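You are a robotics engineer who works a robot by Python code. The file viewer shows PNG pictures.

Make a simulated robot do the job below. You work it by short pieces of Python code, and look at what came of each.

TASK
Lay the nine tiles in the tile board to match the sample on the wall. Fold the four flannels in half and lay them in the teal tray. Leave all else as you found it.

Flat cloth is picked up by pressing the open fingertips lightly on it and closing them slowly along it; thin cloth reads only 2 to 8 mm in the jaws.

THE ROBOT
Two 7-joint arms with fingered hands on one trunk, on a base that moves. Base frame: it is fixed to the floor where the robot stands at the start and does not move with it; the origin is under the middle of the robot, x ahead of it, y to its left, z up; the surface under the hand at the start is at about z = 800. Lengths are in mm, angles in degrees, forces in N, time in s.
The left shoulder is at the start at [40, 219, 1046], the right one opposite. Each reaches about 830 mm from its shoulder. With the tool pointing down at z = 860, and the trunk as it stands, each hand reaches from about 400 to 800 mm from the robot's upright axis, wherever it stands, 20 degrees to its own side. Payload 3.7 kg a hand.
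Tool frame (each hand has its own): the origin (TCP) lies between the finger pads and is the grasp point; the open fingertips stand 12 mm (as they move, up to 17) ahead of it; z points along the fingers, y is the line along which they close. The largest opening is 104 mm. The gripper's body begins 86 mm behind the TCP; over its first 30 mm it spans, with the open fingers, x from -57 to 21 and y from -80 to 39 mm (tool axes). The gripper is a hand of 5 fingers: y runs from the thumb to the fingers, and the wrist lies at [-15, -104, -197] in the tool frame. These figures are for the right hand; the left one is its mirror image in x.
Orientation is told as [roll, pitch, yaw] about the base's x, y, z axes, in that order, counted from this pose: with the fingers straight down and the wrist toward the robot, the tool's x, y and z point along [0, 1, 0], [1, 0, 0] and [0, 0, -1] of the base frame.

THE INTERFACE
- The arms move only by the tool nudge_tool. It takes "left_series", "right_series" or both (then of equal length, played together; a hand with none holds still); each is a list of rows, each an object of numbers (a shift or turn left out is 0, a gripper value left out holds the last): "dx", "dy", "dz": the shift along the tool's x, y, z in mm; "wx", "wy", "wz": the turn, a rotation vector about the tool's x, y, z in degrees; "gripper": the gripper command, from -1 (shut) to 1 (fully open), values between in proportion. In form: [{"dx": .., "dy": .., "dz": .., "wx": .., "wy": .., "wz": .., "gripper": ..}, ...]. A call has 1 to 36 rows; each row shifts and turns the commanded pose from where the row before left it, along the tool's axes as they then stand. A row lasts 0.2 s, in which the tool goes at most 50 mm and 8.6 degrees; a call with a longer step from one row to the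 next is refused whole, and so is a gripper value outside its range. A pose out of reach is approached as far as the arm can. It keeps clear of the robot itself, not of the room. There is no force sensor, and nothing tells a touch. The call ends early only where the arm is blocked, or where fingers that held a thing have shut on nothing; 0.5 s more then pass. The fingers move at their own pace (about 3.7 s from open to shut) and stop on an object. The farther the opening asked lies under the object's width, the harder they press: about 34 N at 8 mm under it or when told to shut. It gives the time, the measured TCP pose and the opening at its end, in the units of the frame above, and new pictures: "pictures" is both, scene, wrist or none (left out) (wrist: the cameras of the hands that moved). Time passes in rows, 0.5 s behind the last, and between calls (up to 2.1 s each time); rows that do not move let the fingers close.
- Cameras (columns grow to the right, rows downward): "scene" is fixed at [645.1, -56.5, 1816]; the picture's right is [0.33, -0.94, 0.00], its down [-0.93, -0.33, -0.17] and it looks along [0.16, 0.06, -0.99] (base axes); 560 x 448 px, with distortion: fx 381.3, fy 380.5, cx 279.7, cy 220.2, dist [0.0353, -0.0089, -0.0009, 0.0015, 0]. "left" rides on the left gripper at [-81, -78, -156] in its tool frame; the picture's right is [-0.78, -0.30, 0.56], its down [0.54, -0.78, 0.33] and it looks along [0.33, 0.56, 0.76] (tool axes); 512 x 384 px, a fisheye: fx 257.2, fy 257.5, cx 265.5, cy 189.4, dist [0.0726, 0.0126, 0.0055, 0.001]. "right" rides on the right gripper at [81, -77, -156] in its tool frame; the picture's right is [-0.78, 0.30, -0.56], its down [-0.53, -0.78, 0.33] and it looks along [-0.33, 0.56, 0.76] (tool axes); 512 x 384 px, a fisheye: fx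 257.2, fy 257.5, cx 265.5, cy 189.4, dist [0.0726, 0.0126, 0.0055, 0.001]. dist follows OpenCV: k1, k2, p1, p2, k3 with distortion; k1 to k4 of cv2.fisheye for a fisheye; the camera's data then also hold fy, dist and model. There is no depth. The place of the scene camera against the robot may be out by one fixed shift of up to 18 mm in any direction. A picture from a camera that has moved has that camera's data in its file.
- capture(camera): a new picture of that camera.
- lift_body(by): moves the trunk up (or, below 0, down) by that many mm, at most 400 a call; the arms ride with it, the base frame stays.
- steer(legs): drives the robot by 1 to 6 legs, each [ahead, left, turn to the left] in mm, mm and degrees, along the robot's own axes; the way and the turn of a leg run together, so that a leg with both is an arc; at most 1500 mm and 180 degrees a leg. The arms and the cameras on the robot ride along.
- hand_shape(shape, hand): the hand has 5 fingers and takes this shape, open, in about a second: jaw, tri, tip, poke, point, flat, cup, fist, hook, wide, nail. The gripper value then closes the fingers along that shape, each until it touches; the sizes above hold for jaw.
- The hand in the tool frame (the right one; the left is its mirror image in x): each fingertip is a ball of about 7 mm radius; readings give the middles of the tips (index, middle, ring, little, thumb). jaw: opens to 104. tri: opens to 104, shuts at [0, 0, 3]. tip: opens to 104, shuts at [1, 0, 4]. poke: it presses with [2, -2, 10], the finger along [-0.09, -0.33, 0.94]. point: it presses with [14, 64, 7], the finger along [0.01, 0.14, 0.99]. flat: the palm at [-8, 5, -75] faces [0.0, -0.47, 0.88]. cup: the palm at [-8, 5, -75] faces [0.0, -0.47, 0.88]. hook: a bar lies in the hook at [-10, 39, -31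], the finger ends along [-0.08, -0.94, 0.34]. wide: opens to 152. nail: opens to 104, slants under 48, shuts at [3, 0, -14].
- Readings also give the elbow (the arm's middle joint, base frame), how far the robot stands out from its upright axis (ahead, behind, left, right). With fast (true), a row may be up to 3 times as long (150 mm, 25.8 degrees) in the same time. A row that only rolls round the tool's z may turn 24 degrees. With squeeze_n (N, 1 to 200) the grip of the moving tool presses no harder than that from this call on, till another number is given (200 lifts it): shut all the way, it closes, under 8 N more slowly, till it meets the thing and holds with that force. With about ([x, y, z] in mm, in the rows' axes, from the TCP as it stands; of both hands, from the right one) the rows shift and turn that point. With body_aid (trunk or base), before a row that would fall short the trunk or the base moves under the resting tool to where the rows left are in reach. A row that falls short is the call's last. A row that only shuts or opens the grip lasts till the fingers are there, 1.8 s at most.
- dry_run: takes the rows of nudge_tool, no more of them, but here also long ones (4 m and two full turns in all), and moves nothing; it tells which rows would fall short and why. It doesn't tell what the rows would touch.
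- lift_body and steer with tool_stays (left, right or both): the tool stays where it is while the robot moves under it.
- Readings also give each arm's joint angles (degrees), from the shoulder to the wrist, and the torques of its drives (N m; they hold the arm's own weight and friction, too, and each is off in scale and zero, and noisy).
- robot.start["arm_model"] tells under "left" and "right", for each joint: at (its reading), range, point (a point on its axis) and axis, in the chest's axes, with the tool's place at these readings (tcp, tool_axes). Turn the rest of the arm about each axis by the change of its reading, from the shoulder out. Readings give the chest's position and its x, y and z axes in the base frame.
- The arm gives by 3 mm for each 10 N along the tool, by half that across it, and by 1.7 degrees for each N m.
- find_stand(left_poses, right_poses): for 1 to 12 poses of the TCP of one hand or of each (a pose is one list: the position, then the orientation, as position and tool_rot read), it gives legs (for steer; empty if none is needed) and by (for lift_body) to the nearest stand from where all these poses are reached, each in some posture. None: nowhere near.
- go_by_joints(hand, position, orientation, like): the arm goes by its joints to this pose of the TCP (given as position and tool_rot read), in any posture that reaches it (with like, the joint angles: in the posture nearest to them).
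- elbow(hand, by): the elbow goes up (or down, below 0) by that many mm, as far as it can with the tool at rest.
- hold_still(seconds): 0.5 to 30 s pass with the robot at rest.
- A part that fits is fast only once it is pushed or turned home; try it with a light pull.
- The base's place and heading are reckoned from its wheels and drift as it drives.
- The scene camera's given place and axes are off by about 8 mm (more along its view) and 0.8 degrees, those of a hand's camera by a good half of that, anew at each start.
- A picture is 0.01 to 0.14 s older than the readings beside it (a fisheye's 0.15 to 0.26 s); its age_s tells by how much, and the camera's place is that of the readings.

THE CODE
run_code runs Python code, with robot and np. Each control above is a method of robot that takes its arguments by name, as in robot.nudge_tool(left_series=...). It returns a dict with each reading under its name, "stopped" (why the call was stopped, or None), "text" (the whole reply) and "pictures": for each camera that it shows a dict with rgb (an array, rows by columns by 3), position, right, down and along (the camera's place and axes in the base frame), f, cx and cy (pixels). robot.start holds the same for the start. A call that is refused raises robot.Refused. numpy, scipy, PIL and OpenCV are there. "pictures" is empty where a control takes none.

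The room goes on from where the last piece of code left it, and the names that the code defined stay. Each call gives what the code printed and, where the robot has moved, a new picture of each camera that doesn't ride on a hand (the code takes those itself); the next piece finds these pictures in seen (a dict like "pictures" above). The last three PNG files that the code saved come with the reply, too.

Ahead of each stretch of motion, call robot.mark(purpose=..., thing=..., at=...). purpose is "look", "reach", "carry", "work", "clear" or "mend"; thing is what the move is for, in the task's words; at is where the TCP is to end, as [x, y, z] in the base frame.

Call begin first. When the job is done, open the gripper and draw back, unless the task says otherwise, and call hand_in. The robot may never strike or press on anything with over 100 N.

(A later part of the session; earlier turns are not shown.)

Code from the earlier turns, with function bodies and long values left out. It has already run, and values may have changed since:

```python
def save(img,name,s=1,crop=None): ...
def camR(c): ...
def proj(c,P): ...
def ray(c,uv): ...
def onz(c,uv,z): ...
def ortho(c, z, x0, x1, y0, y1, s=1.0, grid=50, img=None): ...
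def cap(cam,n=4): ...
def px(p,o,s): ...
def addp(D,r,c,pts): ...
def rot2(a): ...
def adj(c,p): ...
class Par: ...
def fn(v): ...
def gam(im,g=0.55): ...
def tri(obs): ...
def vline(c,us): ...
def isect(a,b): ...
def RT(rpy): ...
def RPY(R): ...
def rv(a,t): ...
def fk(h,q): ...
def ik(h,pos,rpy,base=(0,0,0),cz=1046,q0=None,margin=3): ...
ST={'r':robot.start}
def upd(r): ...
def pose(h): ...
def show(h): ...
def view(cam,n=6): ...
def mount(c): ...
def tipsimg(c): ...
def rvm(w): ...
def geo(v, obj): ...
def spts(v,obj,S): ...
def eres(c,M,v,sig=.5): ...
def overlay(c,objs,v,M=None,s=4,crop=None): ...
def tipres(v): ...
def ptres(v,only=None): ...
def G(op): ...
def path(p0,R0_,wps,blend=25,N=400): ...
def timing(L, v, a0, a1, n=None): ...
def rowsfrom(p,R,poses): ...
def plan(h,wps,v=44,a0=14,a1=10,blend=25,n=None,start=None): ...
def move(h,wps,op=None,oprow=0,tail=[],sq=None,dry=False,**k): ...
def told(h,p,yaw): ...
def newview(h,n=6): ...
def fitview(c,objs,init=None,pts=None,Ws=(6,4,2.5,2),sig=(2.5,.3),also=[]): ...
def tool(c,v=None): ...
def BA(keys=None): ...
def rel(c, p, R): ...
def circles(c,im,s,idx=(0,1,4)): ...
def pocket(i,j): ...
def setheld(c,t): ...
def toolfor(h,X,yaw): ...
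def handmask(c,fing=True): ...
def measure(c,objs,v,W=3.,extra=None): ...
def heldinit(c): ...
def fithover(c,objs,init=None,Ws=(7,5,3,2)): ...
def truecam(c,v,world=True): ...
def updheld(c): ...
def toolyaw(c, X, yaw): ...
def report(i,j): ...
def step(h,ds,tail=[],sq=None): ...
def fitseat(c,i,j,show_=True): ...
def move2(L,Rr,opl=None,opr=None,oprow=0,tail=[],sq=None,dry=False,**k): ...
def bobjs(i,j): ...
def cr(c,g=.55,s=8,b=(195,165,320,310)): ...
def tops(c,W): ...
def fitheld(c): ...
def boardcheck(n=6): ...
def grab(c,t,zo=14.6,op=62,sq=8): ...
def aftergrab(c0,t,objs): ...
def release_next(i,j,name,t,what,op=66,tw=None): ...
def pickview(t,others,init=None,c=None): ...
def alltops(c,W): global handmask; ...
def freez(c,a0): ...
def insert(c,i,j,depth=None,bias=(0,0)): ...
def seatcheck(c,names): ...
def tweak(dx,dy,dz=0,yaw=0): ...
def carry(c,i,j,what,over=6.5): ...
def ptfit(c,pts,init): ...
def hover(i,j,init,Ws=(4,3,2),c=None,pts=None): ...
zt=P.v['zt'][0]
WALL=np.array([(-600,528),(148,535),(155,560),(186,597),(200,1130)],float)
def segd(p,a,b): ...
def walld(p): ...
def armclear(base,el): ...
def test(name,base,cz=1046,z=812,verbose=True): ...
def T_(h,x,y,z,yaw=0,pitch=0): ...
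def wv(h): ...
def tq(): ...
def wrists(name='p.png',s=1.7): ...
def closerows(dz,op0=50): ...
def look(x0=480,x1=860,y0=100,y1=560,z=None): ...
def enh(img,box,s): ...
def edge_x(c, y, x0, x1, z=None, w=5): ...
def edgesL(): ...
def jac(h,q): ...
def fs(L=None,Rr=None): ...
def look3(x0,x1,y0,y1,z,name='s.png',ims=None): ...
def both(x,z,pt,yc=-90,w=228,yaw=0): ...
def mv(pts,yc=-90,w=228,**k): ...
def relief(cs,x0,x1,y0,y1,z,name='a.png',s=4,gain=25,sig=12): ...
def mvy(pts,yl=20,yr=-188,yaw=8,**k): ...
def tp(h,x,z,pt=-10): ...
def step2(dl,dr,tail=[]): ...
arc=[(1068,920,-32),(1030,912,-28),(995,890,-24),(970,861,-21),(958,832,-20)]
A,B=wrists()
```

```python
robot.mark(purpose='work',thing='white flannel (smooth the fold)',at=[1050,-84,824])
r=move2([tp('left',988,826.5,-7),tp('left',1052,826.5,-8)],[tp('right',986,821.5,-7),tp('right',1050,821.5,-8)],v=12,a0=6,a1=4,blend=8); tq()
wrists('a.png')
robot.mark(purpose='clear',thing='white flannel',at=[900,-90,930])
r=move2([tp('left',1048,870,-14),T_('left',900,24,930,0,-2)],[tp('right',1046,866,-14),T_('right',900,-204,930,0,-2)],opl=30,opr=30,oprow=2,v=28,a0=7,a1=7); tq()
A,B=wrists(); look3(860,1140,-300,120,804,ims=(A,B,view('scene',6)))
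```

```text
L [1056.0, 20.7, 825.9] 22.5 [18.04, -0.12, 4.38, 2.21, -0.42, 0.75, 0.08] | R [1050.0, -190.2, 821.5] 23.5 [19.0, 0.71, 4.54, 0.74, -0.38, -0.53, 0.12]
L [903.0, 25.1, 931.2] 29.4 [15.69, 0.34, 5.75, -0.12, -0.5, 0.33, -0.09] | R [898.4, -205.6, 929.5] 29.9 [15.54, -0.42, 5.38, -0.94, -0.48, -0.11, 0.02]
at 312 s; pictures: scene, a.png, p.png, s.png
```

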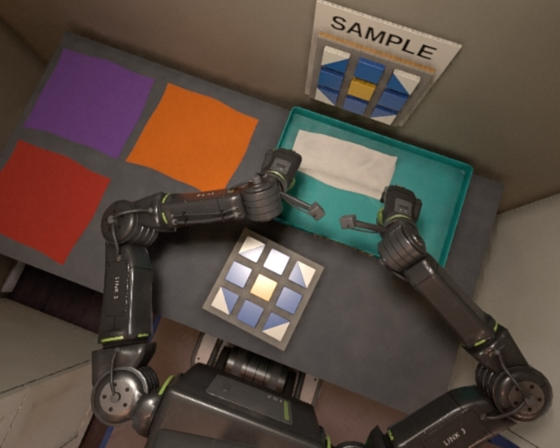

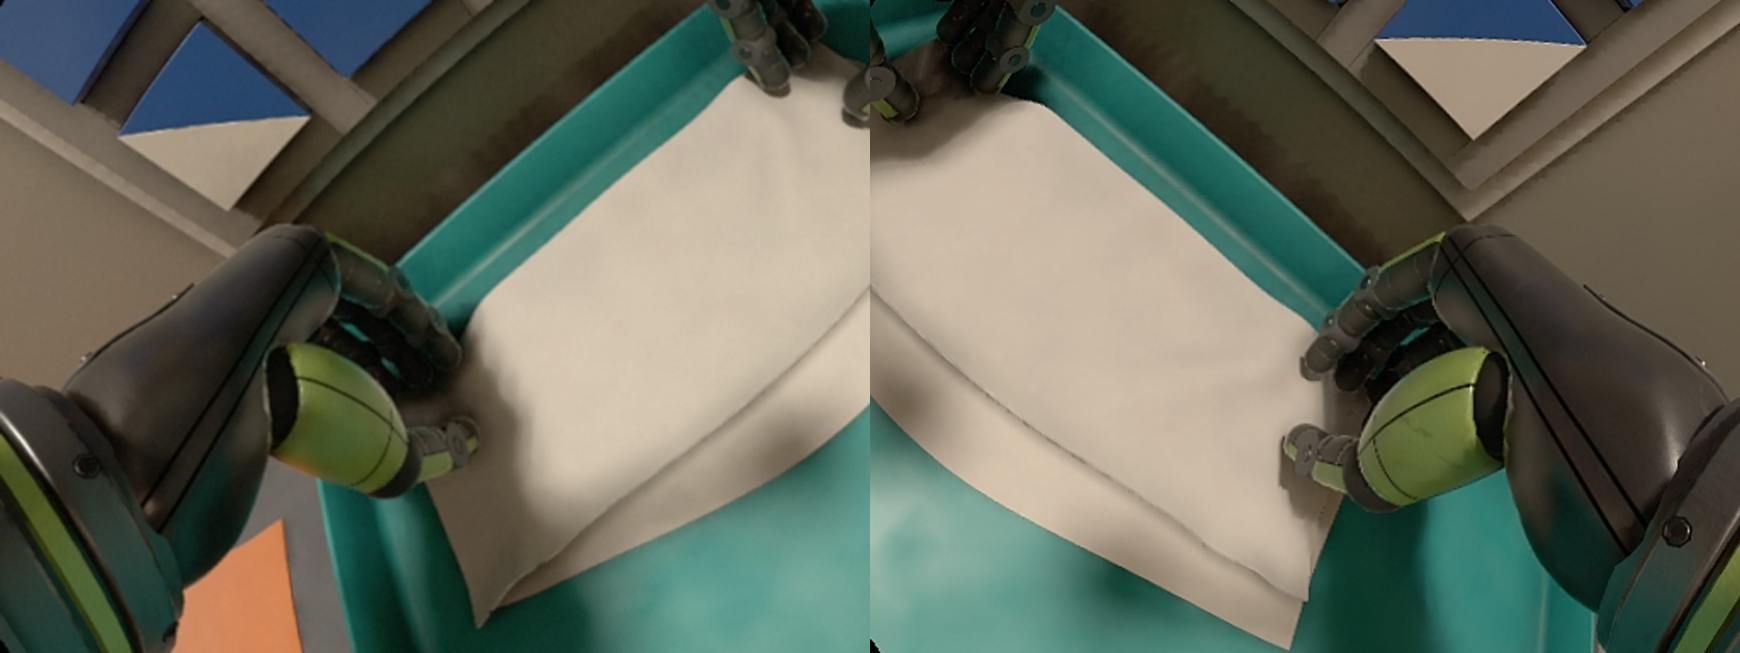

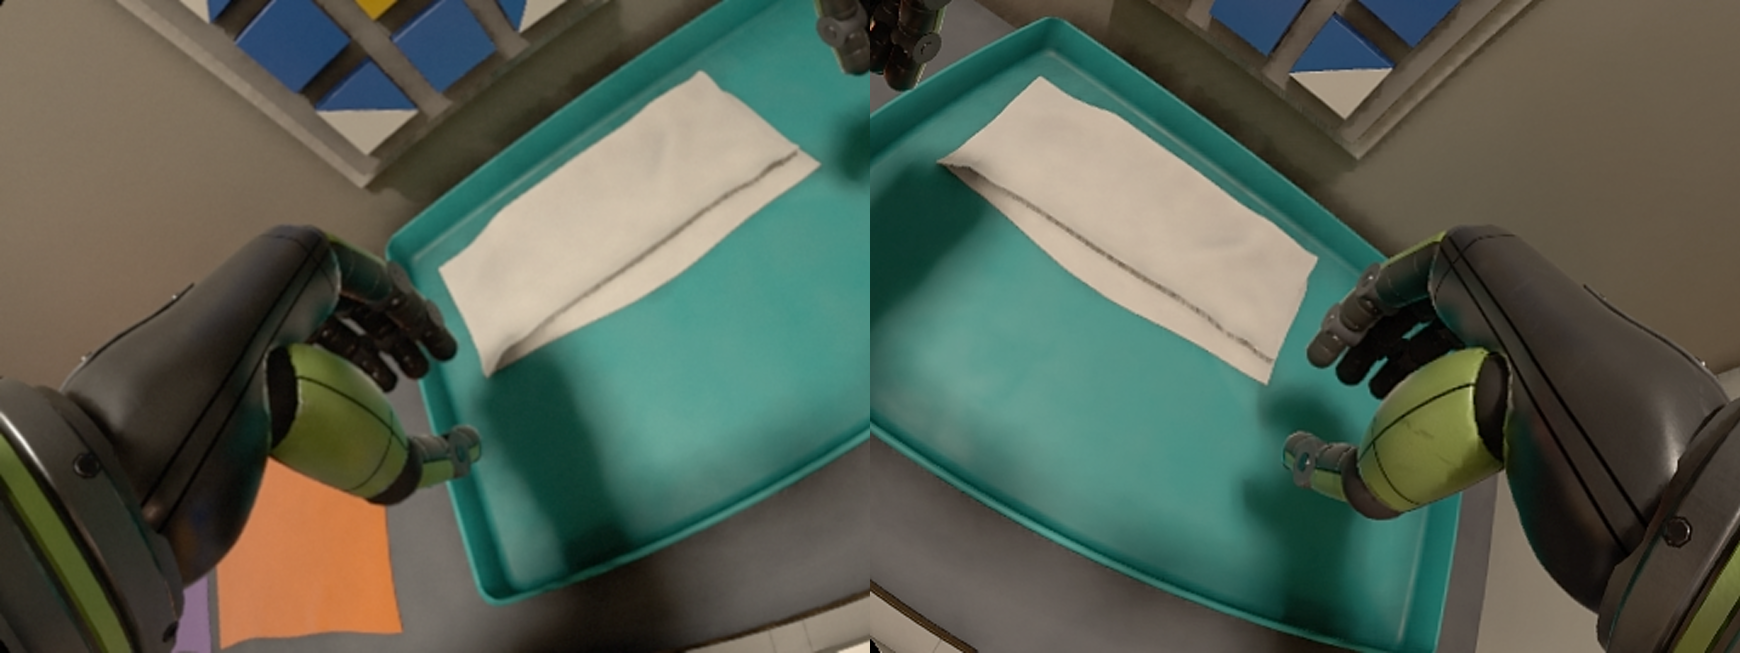

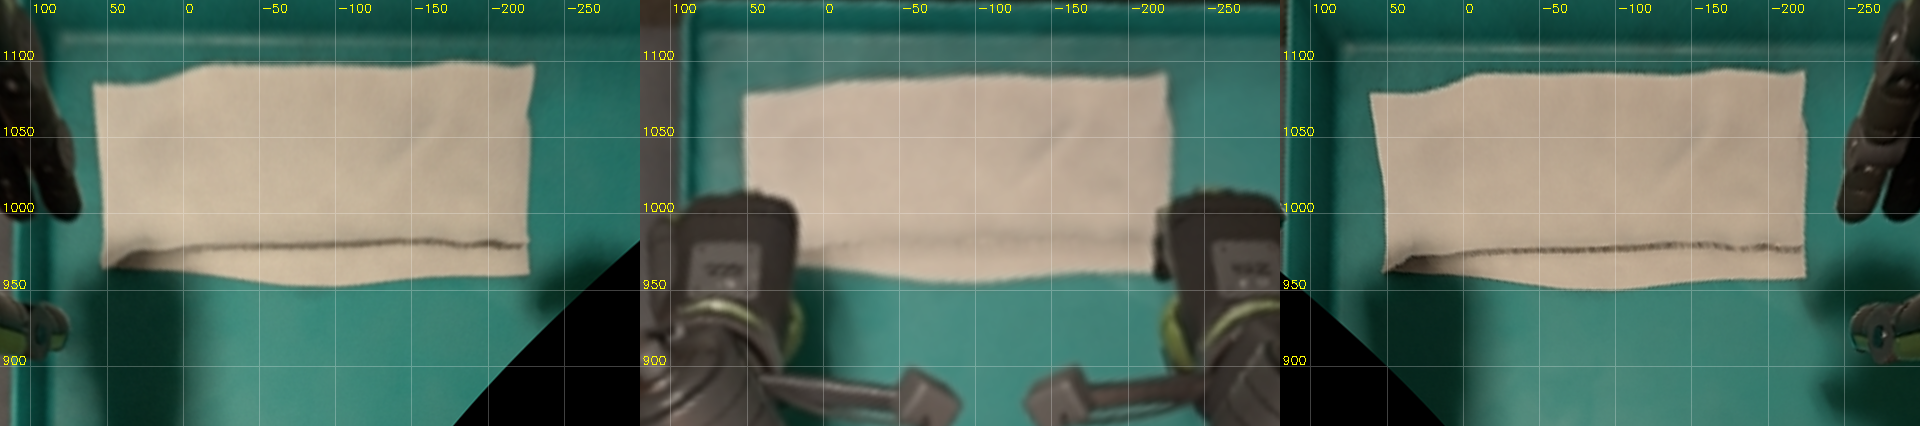

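```python
qL=ST['r']['left_joint angles'];qR=ST['r']['right_joint angles']
print(WALL)
for b in ((337,200,0),(337,240,0),(350,260,0),(360,290,0)): test('orange',b)
for b in ((360,300,10),(390,320,10),(400,340,15),(400,300,15)): test('purple',b)
for b in ((300,140,34),(330,210,30),(360,220,35),(380,200,45),(390,250,45)): test('red',b)
```

```text
[[-600.  528.]
 [ 148.  535.]
 [ 155.  560.]
 [ 186.  597.]
 [ 200. 1130.]]
orange (337, 200, 0) 1046 L 0.1 [ 71.  43. -68.  85.  53. -68.  38.] elb [611. 620. 975.] clr 258 base 115 | R 0.2 [  89.   11.  -97.   75. -125.   71. -104.] [ 690.  -59. 1042.]
orange (337, 240, 0) 1046 L 0.0 [ 72.  38. -69.  85.  51. -70.  43.] elb [626. 640. 973.] clr 237 base 80 | R 0.0 [  90.   17.  -97.   80. -125.   70. -106.] [ 683.  -55. 1043.]
orange (350, 260, 0) 1046 L 0.2 [ 72.  37. -70.  89.  49. -72.  47.] elb [641. 656. 972.] clr 237 base 71 | R 0.1 [  90.   22.  -97.   86. -125.   71. -104.] [ 689.  -59. 1044.]
orange (360, 290, 0) 1046 L 0.1 [ 72.  34. -71.  91.  47. -75.  51.] elb [659. 673. 970.] clr 233 base 54 | R 0.0 [  90.   27.  -97.   91. -126.   71. -104.] [ 688.  -58. 1045.]
purple (360, 300, 10) 1046 L 0.0 [ 73.  43. -65.  62.  69. -59.   6.] elb [557. 763. 984.] clr 192 base 46 | R 0.0 [  88.  -14.  -96.   44. -123.   72. -105.] [ 718.  236. 1035.]
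purple (390, 320, 10) 1046 L 0.0 [ 71.  48. -65.  75.  66. -60.  14.] elb [561. 802. 981.] clr 214 base 54 | R 0.1 [  89.   -6.  -97.   61. -124.   77.  -96.] [ 764.  218. 1040.]
purple (400, 340, 15) 1046 L 0.0 [ 72.  41. -67.  75.  64. -61.  17.] elb [564. 812. 978.] clr 201 base 49 | R 0.0 [  90.    6.  -97.   76. -126.   82.  -90.] [ 803.  209. 1044.]
purple (400, 300, 15) 1046 L 0.2 [ 72.  42. -66.  69.  68. -60.   9.] elb [558. 776. 980.] clr 211 base 75 | R 0.0 [  89.   -2.  -97.   65. -125.   80.  -92.] [ 790.  211. 1042.]
red (300, 140, 34) 1046 L 0.0 [ 72.  43. -62.  61.  87. -63. -27.] elb [289. 643. 980.] clr 89 base 153 | R 0.1 [  89.  -16.  -97.   65. -121.  101.  -64.] [ 644.  234. 1040.]
red (330, 210, 30) 1046 L 0.0 [ 66.  59. -63.  90.  82. -59.  -7.] elb [265. 730. 984.] clr 75 base 102 | R 0.1 [  89.  -11.  -96.   86. -119.  108.  -53.] [ 699.  262. 1040.]
red (360, 220, 35) 1046 L 0.0 [ 67.  56. -64.  93.  82. -60.  -6.] elb [265. 732. 980.] clr 76 base 110 | R 0.0 [  91.   -8.  -98.   94. -114.  110.  -43.] [ 736.  292. 1050.]
red (380, 200, 45) 1046 L 0.0 [ 70.  43. -65.  81.  83. -63. -16.] elb [274. 690. 971.] clr 83 base 137 | R 0.1 [  94.   -3. -100.   96. -108.  110.  -35.] [ 761.  319. 1064.]
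red (390, 250, 45) 1046 L 0.0 [ 69.  46. -67.  94.  79. -62.  -4.] elb [266. 740. 970.] clr 76 base 104 | R 0.1 [  96.    1. -103.  109. -103.  110.  -25.] [ 784.  356. 1079.]
at 312 s; pictures: none, as the robot has not moved
```

```python
robot.mark(purpose='reach',thing='orange flannel',at=[951,317,850])
r=upd(robot.steer(legs=[[8,261,0]])); print(r['robot x, y, heading']); tq()
A,B,S=look3(780,1140,130,520,zt+1)
```

```text
[345.2, 203.6, -0.3]
L [913.4, 285.9, 931.4] 29.4 [15.53, -0.45, 5.64, 0.24, -0.57, 0.33, -0.01] | R [907.5, 55.3, 929.4] 29.9 [15.83, -0.35, 5.1, -0.53, -0.61, -0.15, 0.11]
at 314 s; pictures: scene, s.png
```

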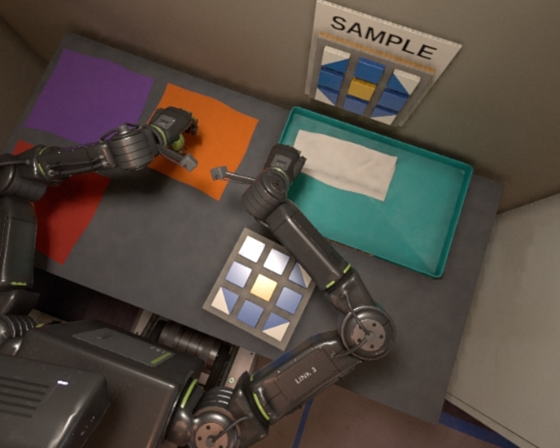

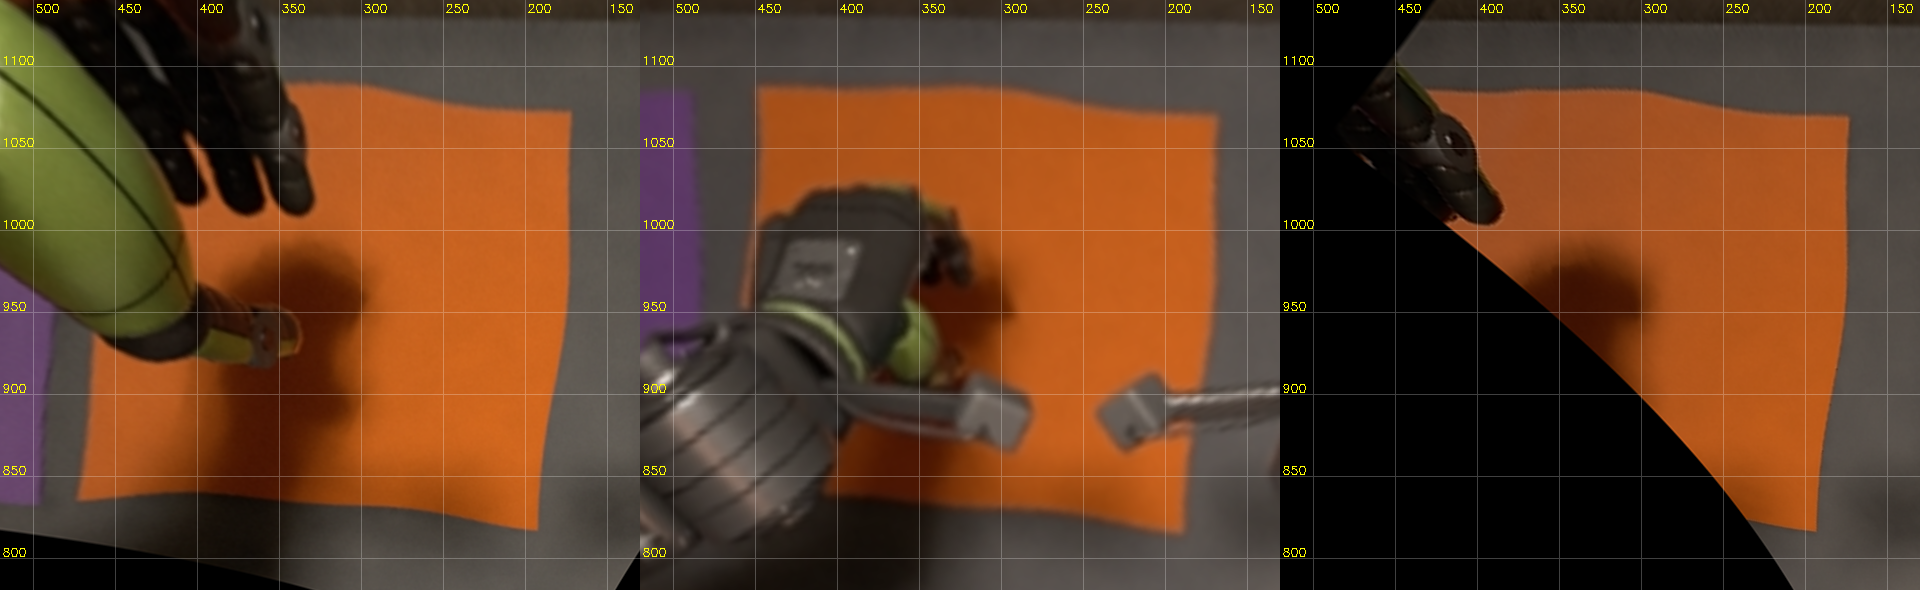

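```python
def tpz(h,x,y,z,yaw,pt):
    p,R=T_(h,x,y,0,yaw,pt); p[2]=z; return p,R
robot.mark(purpose='reach',thing='orange flannel',at=[951,319,811])
Lw=[tpz('left',950,420,900,-3.7,-1),tpz('left',959,433,850,-3.7,-1),tpz('left',959,433,810.5,-3.7,-1)]
Rw=[tpz('right',936,192,897,-3.7,-.6),tpz('right',944,206,846,-3.7,-.6),tpz('right',944,206,806.5,-3.7,-.6)]
r=move2(Lw,Rw,opl=36,opr=36,v=32,a0=10,a1=4); tq(); print(r['left_tool_rot'],r['right_tool_rot'])
A,B=wrists(); look3(780,1140,130,520,zt+1,ims=(A,B,view('scene',4)))
```

```text
L [962.5, 433.6, 814.0] 36.1 [10.73, 2.3, 3.54, 0.38, 0.09, 0.11, -0.1] | R [943.0, 205.9, 808.9] 36.1 [15.6, 0.01, 3.82, -0.1, -0.25, -0.09, 0.02]
[0.1, -1.2, -3.7] [0.0, -0.7, -3.5]
at 317 s; pictures: scene, p.png, s.png
```

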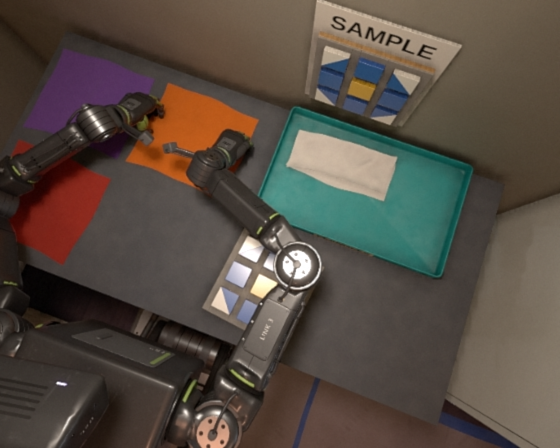

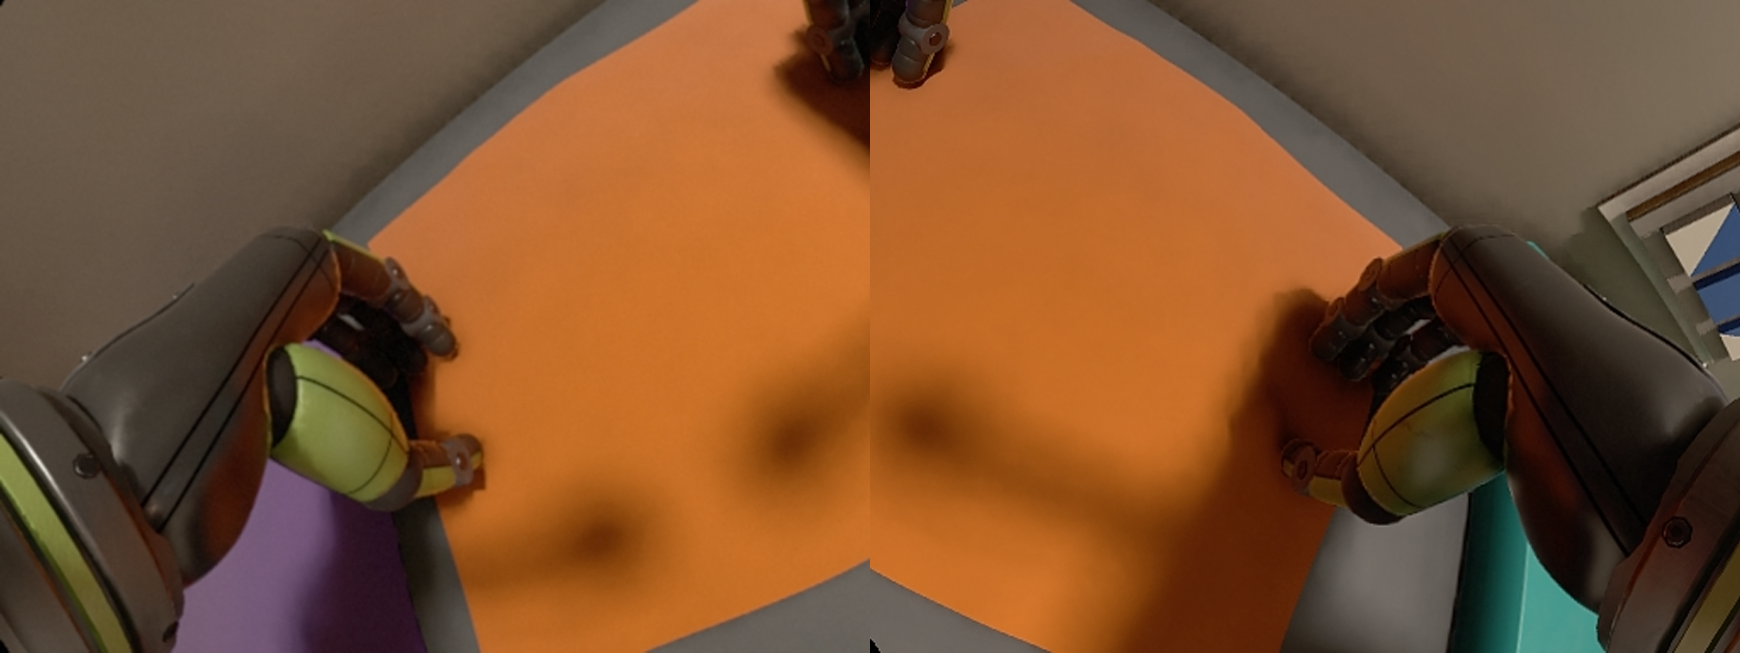

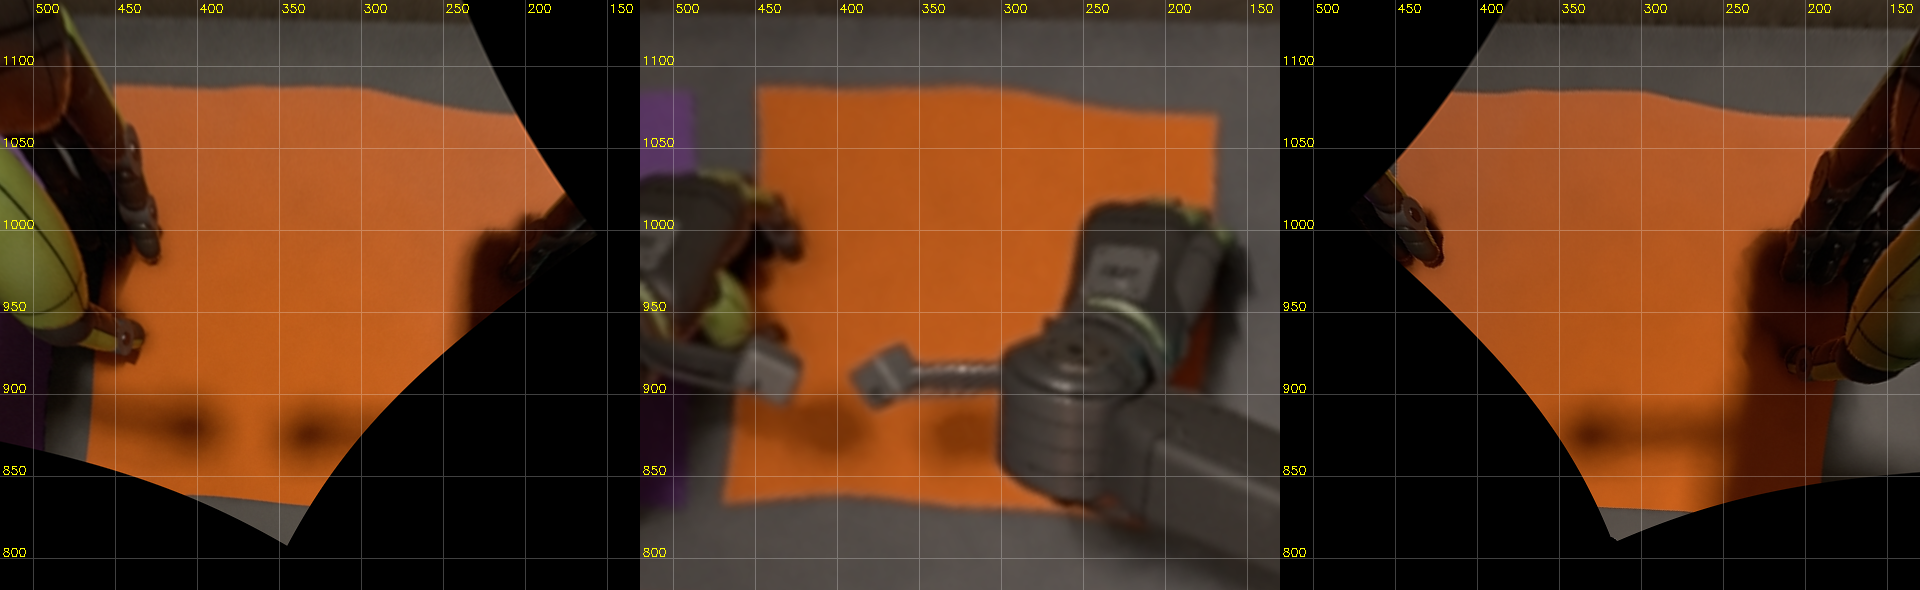

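```python
robot.mark(purpose='work',thing='orange flannel (pinch the middle line)',at=[951,319,811])
r=upd(robot.nudge_tool(left_series=[{'dz':.5},{'gripper':-1},{}],right_series=[{'dz':1.5},{'gripper':-1},{}])); tq(); show('left'); show('right')
A,B=wrists(); look3(780,1140,130,520,zt+1,ims=(A,B,view('scene',4)))
```

```text
STOPPED stopped in row 3 (left hand): the held thing left the tool; the commanded pose is now the measured one
L [963.1, 434.9, 814.8] 0.0 [13.18, 1.98, 5.07, 1.54, -0.35, 0.63, 0.01] | R [944.2, 206.0, 809.2] 0.0 [15.94, 0.78, 3.6, 0.25, -0.36, -0.15, 0.15]
left t 320.3 [963.1, 434.9, 814.8] [0.2, -1.0, -3.6] open 0.0 
  tips [[-6.2, 3.5, 3.3], [11.0, 0.2, 4.1], [27.9, 0.0, -0.8], [43.1, 1.4, -11.8], [1.0, -5.6, 4.5]] 
  q [70.3, 43.7, -66.1, 87.5, 52.0, -68.6, 38.8] tq [13.18, 1.98, 5.07, 1.54, -0.35, 0.63, 0.01] elb [619.9, 626.0, 971.0]
right t 320.3 [944.2, 206.0, 809.2] [-0.1, -0.9, -3.5] open 0.0 
  tips [[6.0, 2.4, 4.2], [-11.6, 2.6, 4.8], [-27.4, 0.6, 0.7], [-41.6, 1.7, -12.8], [-1.6, -2.2, 2.4]] 
  q [90.2, 11.5, -97.5, 78.6, -125.8, 72.2, -101.3] tq [15.94, 0.78, 3.6, 0.25, -0.36, -0.15, 0.15] elb [701.0, -62.0, 1043.0]
at 323 s; pictures: scene, p.png, s.png
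```

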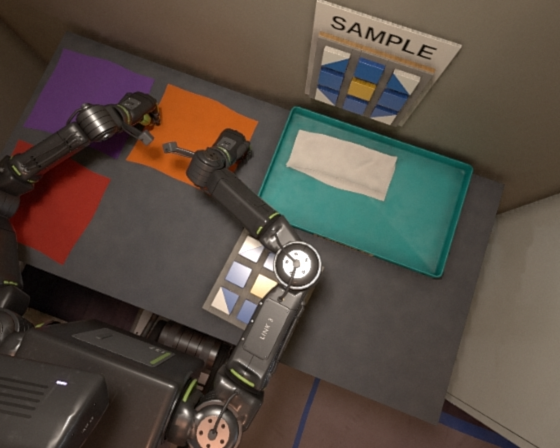

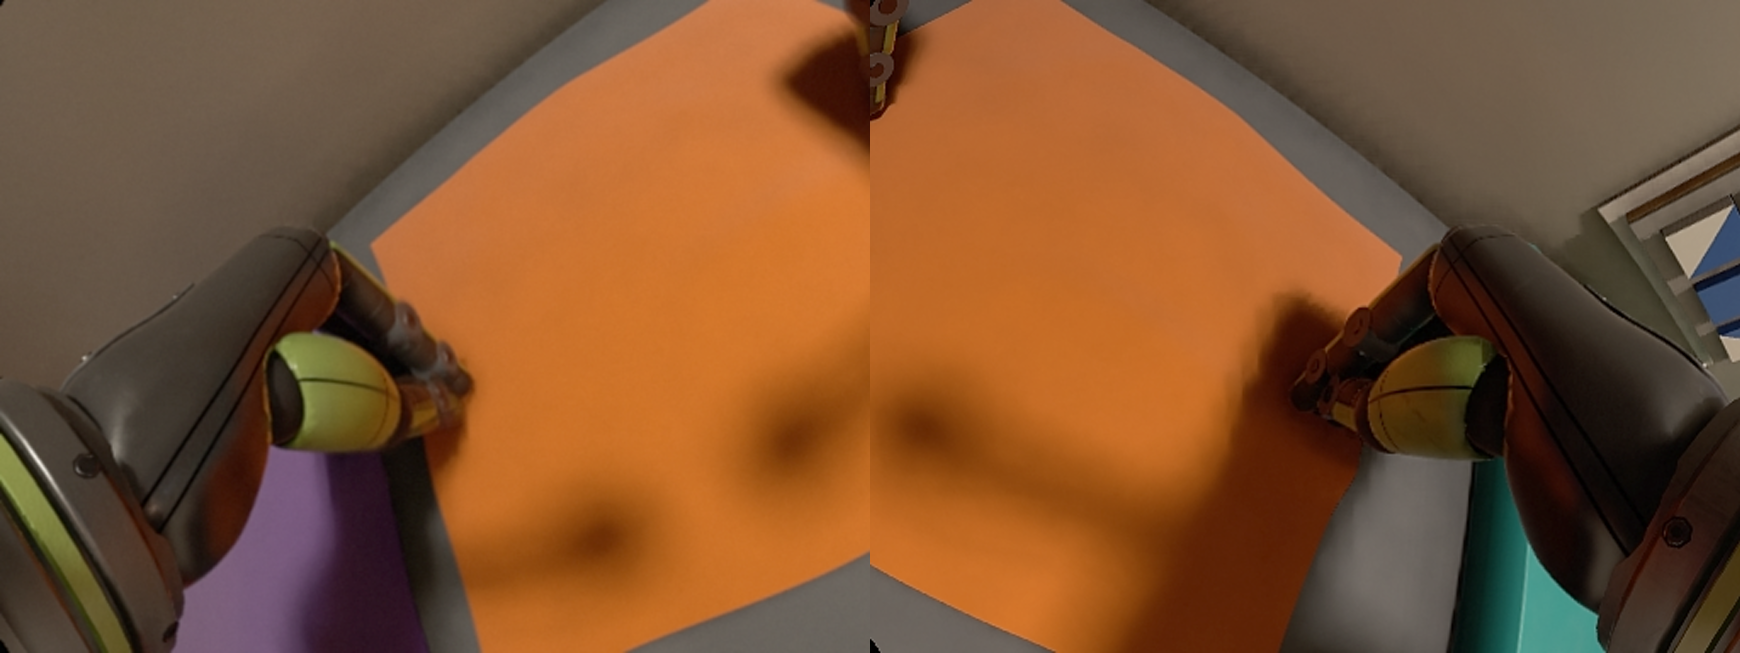

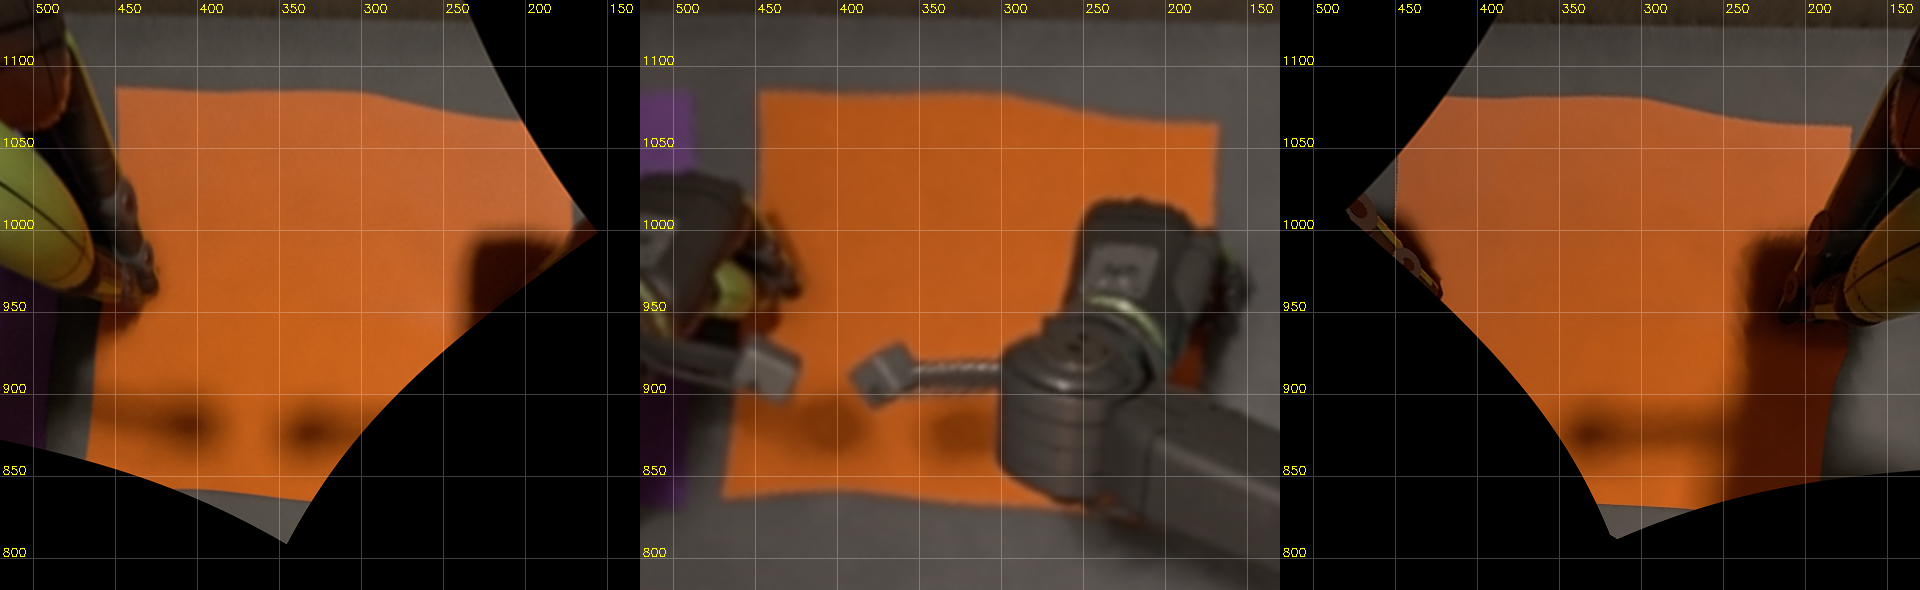

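```python
robot.mark(purpose='mend',thing='orange flannel',at=[951,319,811])
up=[{'dz':-6},{'gripper':G(72)},{},{},{},{}]
r=upd(robot.nudge_tool(left_series=up,right_series=up)); tq()
Lw=[tpz('left',960,433,810.3,-3.7,-.8)]; Rw=[tpz('right',944,206,805,-3.7,-.5)]
r=move2(Lw,Rw,v=5,a0=4,a1=3); tq(); print(r['left_tool_rot'],r['right_tool_rot'])
r=upd(robot.nudge_tool(left_series=[{'gripper':G(42)}],right_series=[{'gripper':G(42)}])); tq(); show('left'); show('right')
A,B=wrists(); look3(780,1140,130,520,zt+1,ims=(A,B,view('scene',4)))
```

```text
L [964.5, 433.4, 819.5] 70.8 [15.05, 1.56, 5.89, 1.23, -0.45, 0.57, 0.03] | R [944.4, 205.8, 813.9] 70.6 [17.54, 0.7, 4.74, -0.11, -0.61, 0.0, 0.08]
L [963.2, 433.5, 813.8] 70.6 [11.19, 2.43, 4.03, 0.6, 0.05, 0.15, -0.13] | R [943.6, 204.6, 808.9] 70.4 [14.01, 0.08, 2.82, 0.1, -0.05, 0.12, -0.05]
[0.1, -1.1, -3.6] [0.1, -0.9, -3.5]
STOPPED stopped in row 1 (right hand): the held thing left the tool; the commanded pose is now the measured one
L [964.0, 433.2, 812.9] 15.0 [12.53, 1.78, 4.1, 1.71, 0.12, 0.0, 0.06] | R [944.9, 203.7, 809.5] 43.7 [15.82, 0.41, 3.54, 0.78, -0.12, 0.26, 0.09]
left t 328.5 [964.0, 433.2, 812.9] [0.1, -1.2, -3.6] open 15.0 
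  tips [[-5.7, 8.4, 1.9], [11.3, 13.3, 3.0], [27.5, 9.2, 0.7], [43.0, 11.8, -12.2], [-1.2, -9.2, 0.7]] 
  q [70.0, 43.6, -65.9, 87.7, 51.5, -68.4, 39.1] tq [12.53, 1.78, 4.1, 1.71, 0.12, 0.0, 0.06] elb [620.0, 625.1, 968.8]
right t 328.5 [944.9, 203.7, 809.5] [0.1, -1.0, -3.6] open 43.7 
  tips [[6.1, 29.1, 4.1], [-10.8, 31.3, 5.4], [-28.3, 28.0, 0.3], [-43.3, 29.8, -11.7], [0.8, -30.0, 3.1]] 
  q [90.3, 12.0, -97.6, 79.2, -126.0, 72.1, -100.9] tq [15.82, 0.41, 3.54, 0.78, -0.12, 0.26, 0.09] elb [701.0, -64.9, 1043.0]
at 330 s; pictures: scene, p.png, s.png
```

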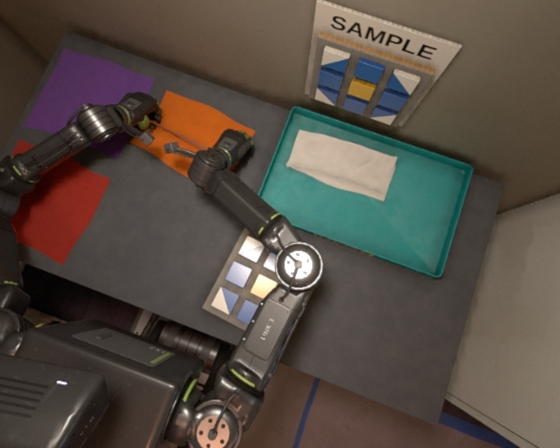

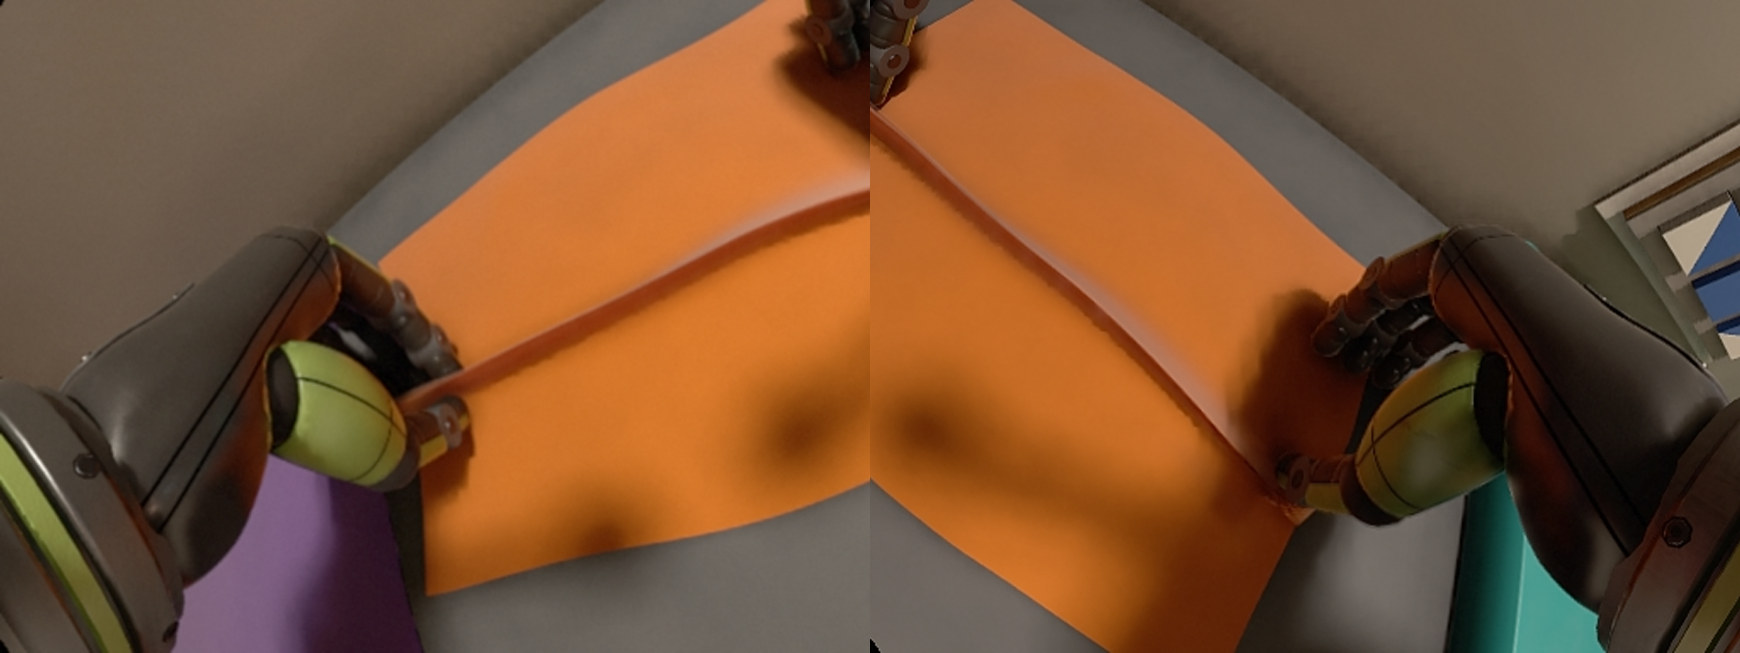

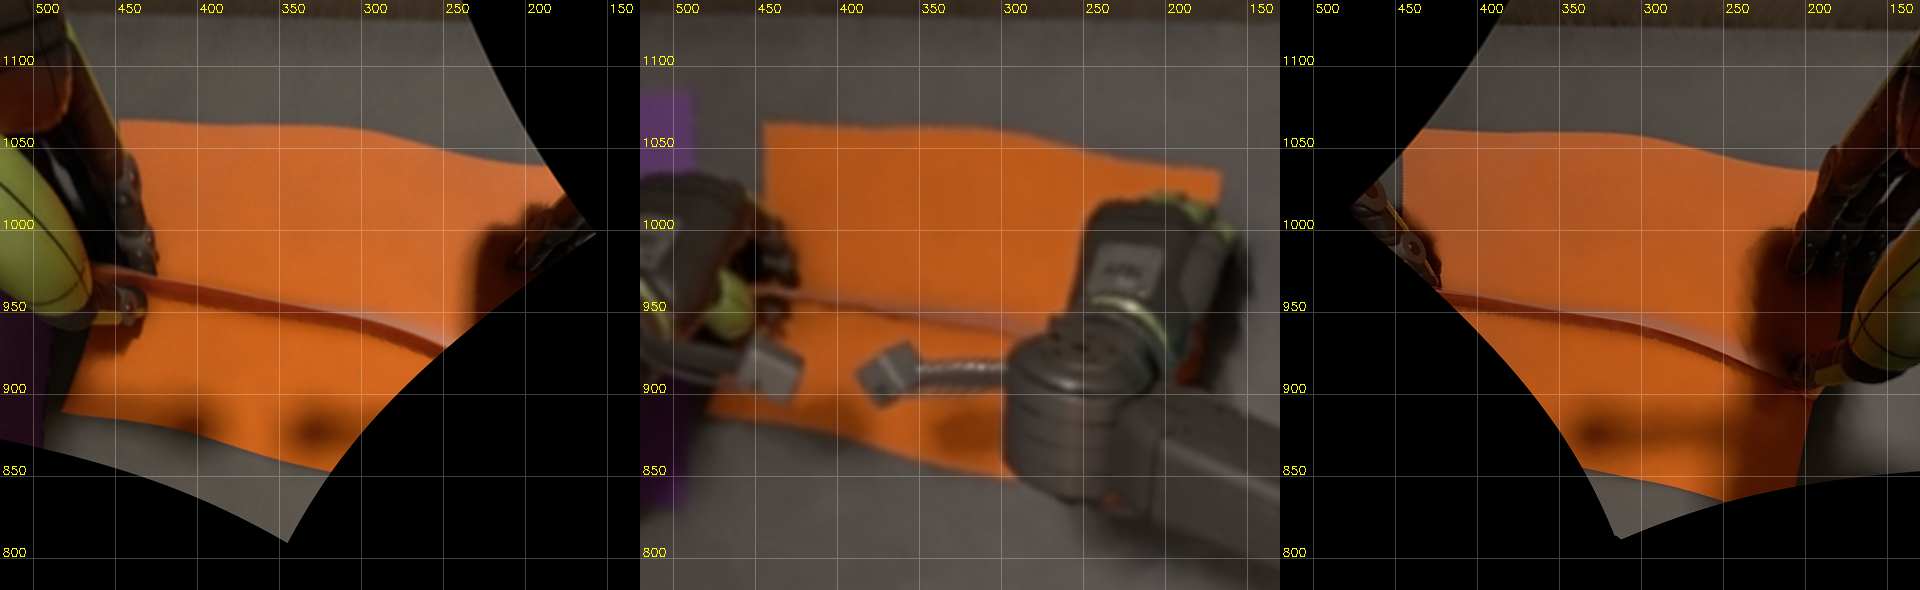

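```python
robot.mark(purpose='mend',thing='orange flannel',at=[925,205,842])
r=upd(robot.nudge_tool(left_series=[{'gripper':-1},{},{},{},{}],right_series=[{'dz':-6},{'dz':-12},{'dz':-10,'dy':-8},{'dz':-4,'dy':-10},{}])); tq(); show('left')
A,B=wrists(); look3(780,1140,130,520,zt+1,ims=(A,B,view('scene',4)))
```

```text
L [963.2, 433.0, 814.1] 0.0 [12.18, 2.07, 3.74, 0.59, -0.02, 0.27, -0.07] | R [925.7, 205.0, 840.1] 42.1 [16.84, 0.39, 4.94, -0.55, -0.59, -0.04, 0.02]
left t 331.1 [963.2, 433.0, 814.1] [0.0, -1.2, -3.6] open 0.0 
  tips [[-6.5, 5.6, 3.7], [11.5, 3.4, 2.9], [28.5, -0.9, 1.6], [42.9, 1.9, -11.8], [-2.4, -6.0, 2.4]] 
  q [70.0, 43.6, -65.9, 87.7, 51.7, -68.5, 39.1] tq [12.18, 2.07, 3.74, 0.59, -0.02, 0.27, -0.07] elb [620.2, 626.0, 968.9]
at 331 s; pictures: scene, p.png, s.png
```

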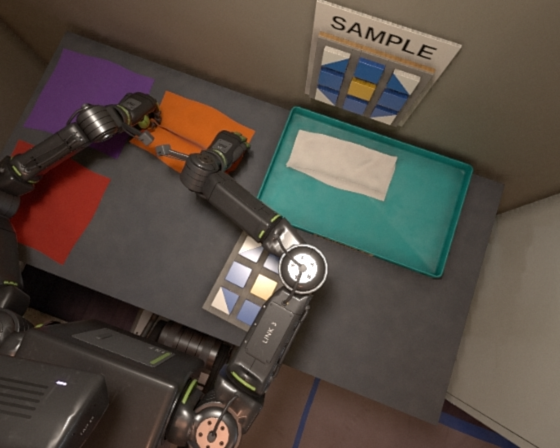

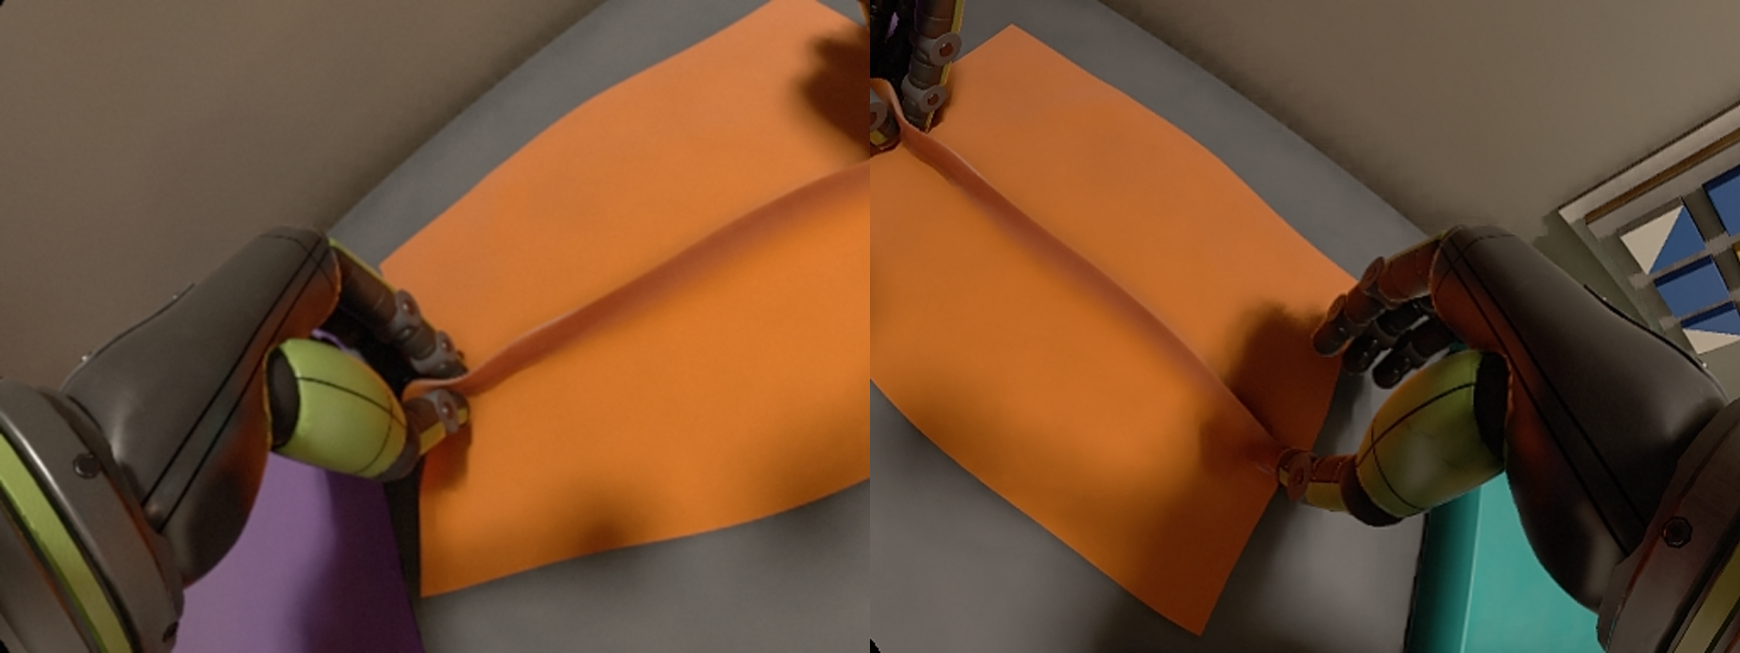

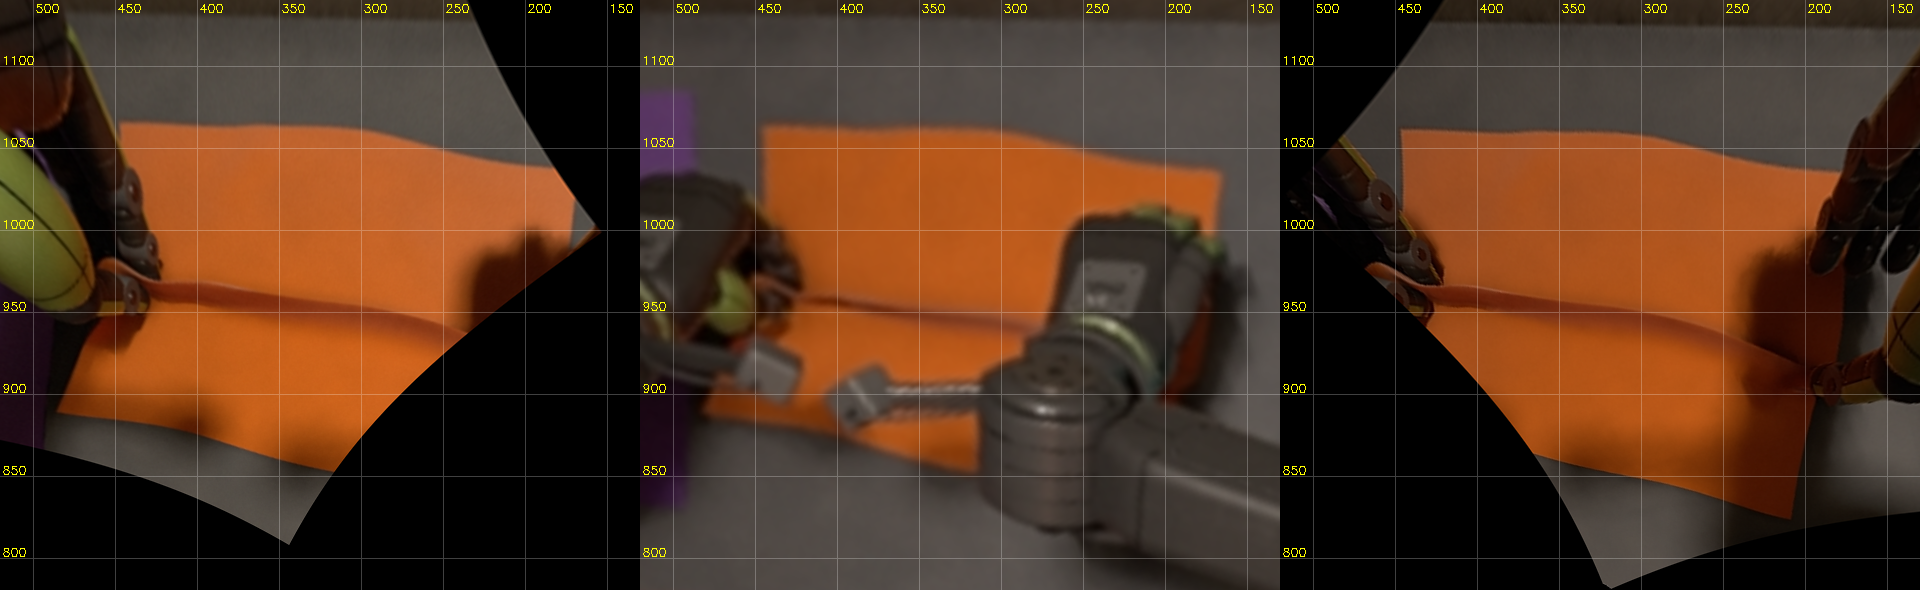

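```python
robot.mark(purpose='reach',thing='orange flannel',at=[914,212,810])
r=move('right',[tpz('right',914,212,830,-3.7,-.6),tpz('right',914,212,809.5,-3.7,-.6)],v=12,a0=6,a1=4,blend=8); tq()
B=wv('right'); save(gam(B['rgb'],.6),'a.png',2)
r=upd(robot.nudge_tool(right_series=[{'gripper':-1},{}])); tq(); show('right')
A,B=wrists(); look3(780,1140,130,520,zt+1,ims=(A,B,view('scene',4)))
```

```text
L [963.2, 432.5, 814.5] 0.0 [11.66, 2.26, 3.91, 0.54, -0.3, -0.04, -0.16] | R [911.9, 210.8, 809.8] 41.9 [15.96, 0.19, 4.38, -0.22, -0.49, 0.01, 0.08]
L [963.1, 432.5, 814.4] 0.0 [11.76, 3.0, 3.66, 0.39, -0.41, 0.0, -0.19] | R [912.4, 211.3, 811.3] 0.0 [15.33, 1.6, 3.43, -0.18, -0.3, 0.45, -0.03]
right t 335.2 [912.4, 211.3, 811.3] [0.0, -0.5, -3.5] open 0.0 
  tips [[5.7, 2.6, 3.5], [-8.6, 3.2, 4.2], [-28.2, 0.3, -0.3], [-43.0, 1.8, -11.2], [0.0, -9.6, 2.6]] 
  q [90.9, 12.9, -97.9, 86.3, -126.3, 75.8, -96.0] tq [15.33, 1.6, 3.43, -0.18, -0.3, 0.45, -0.03] elb [699.9, -70.0, 1046.9]
at 335 s; pictures: scene, a.png, p.png, s.png
```

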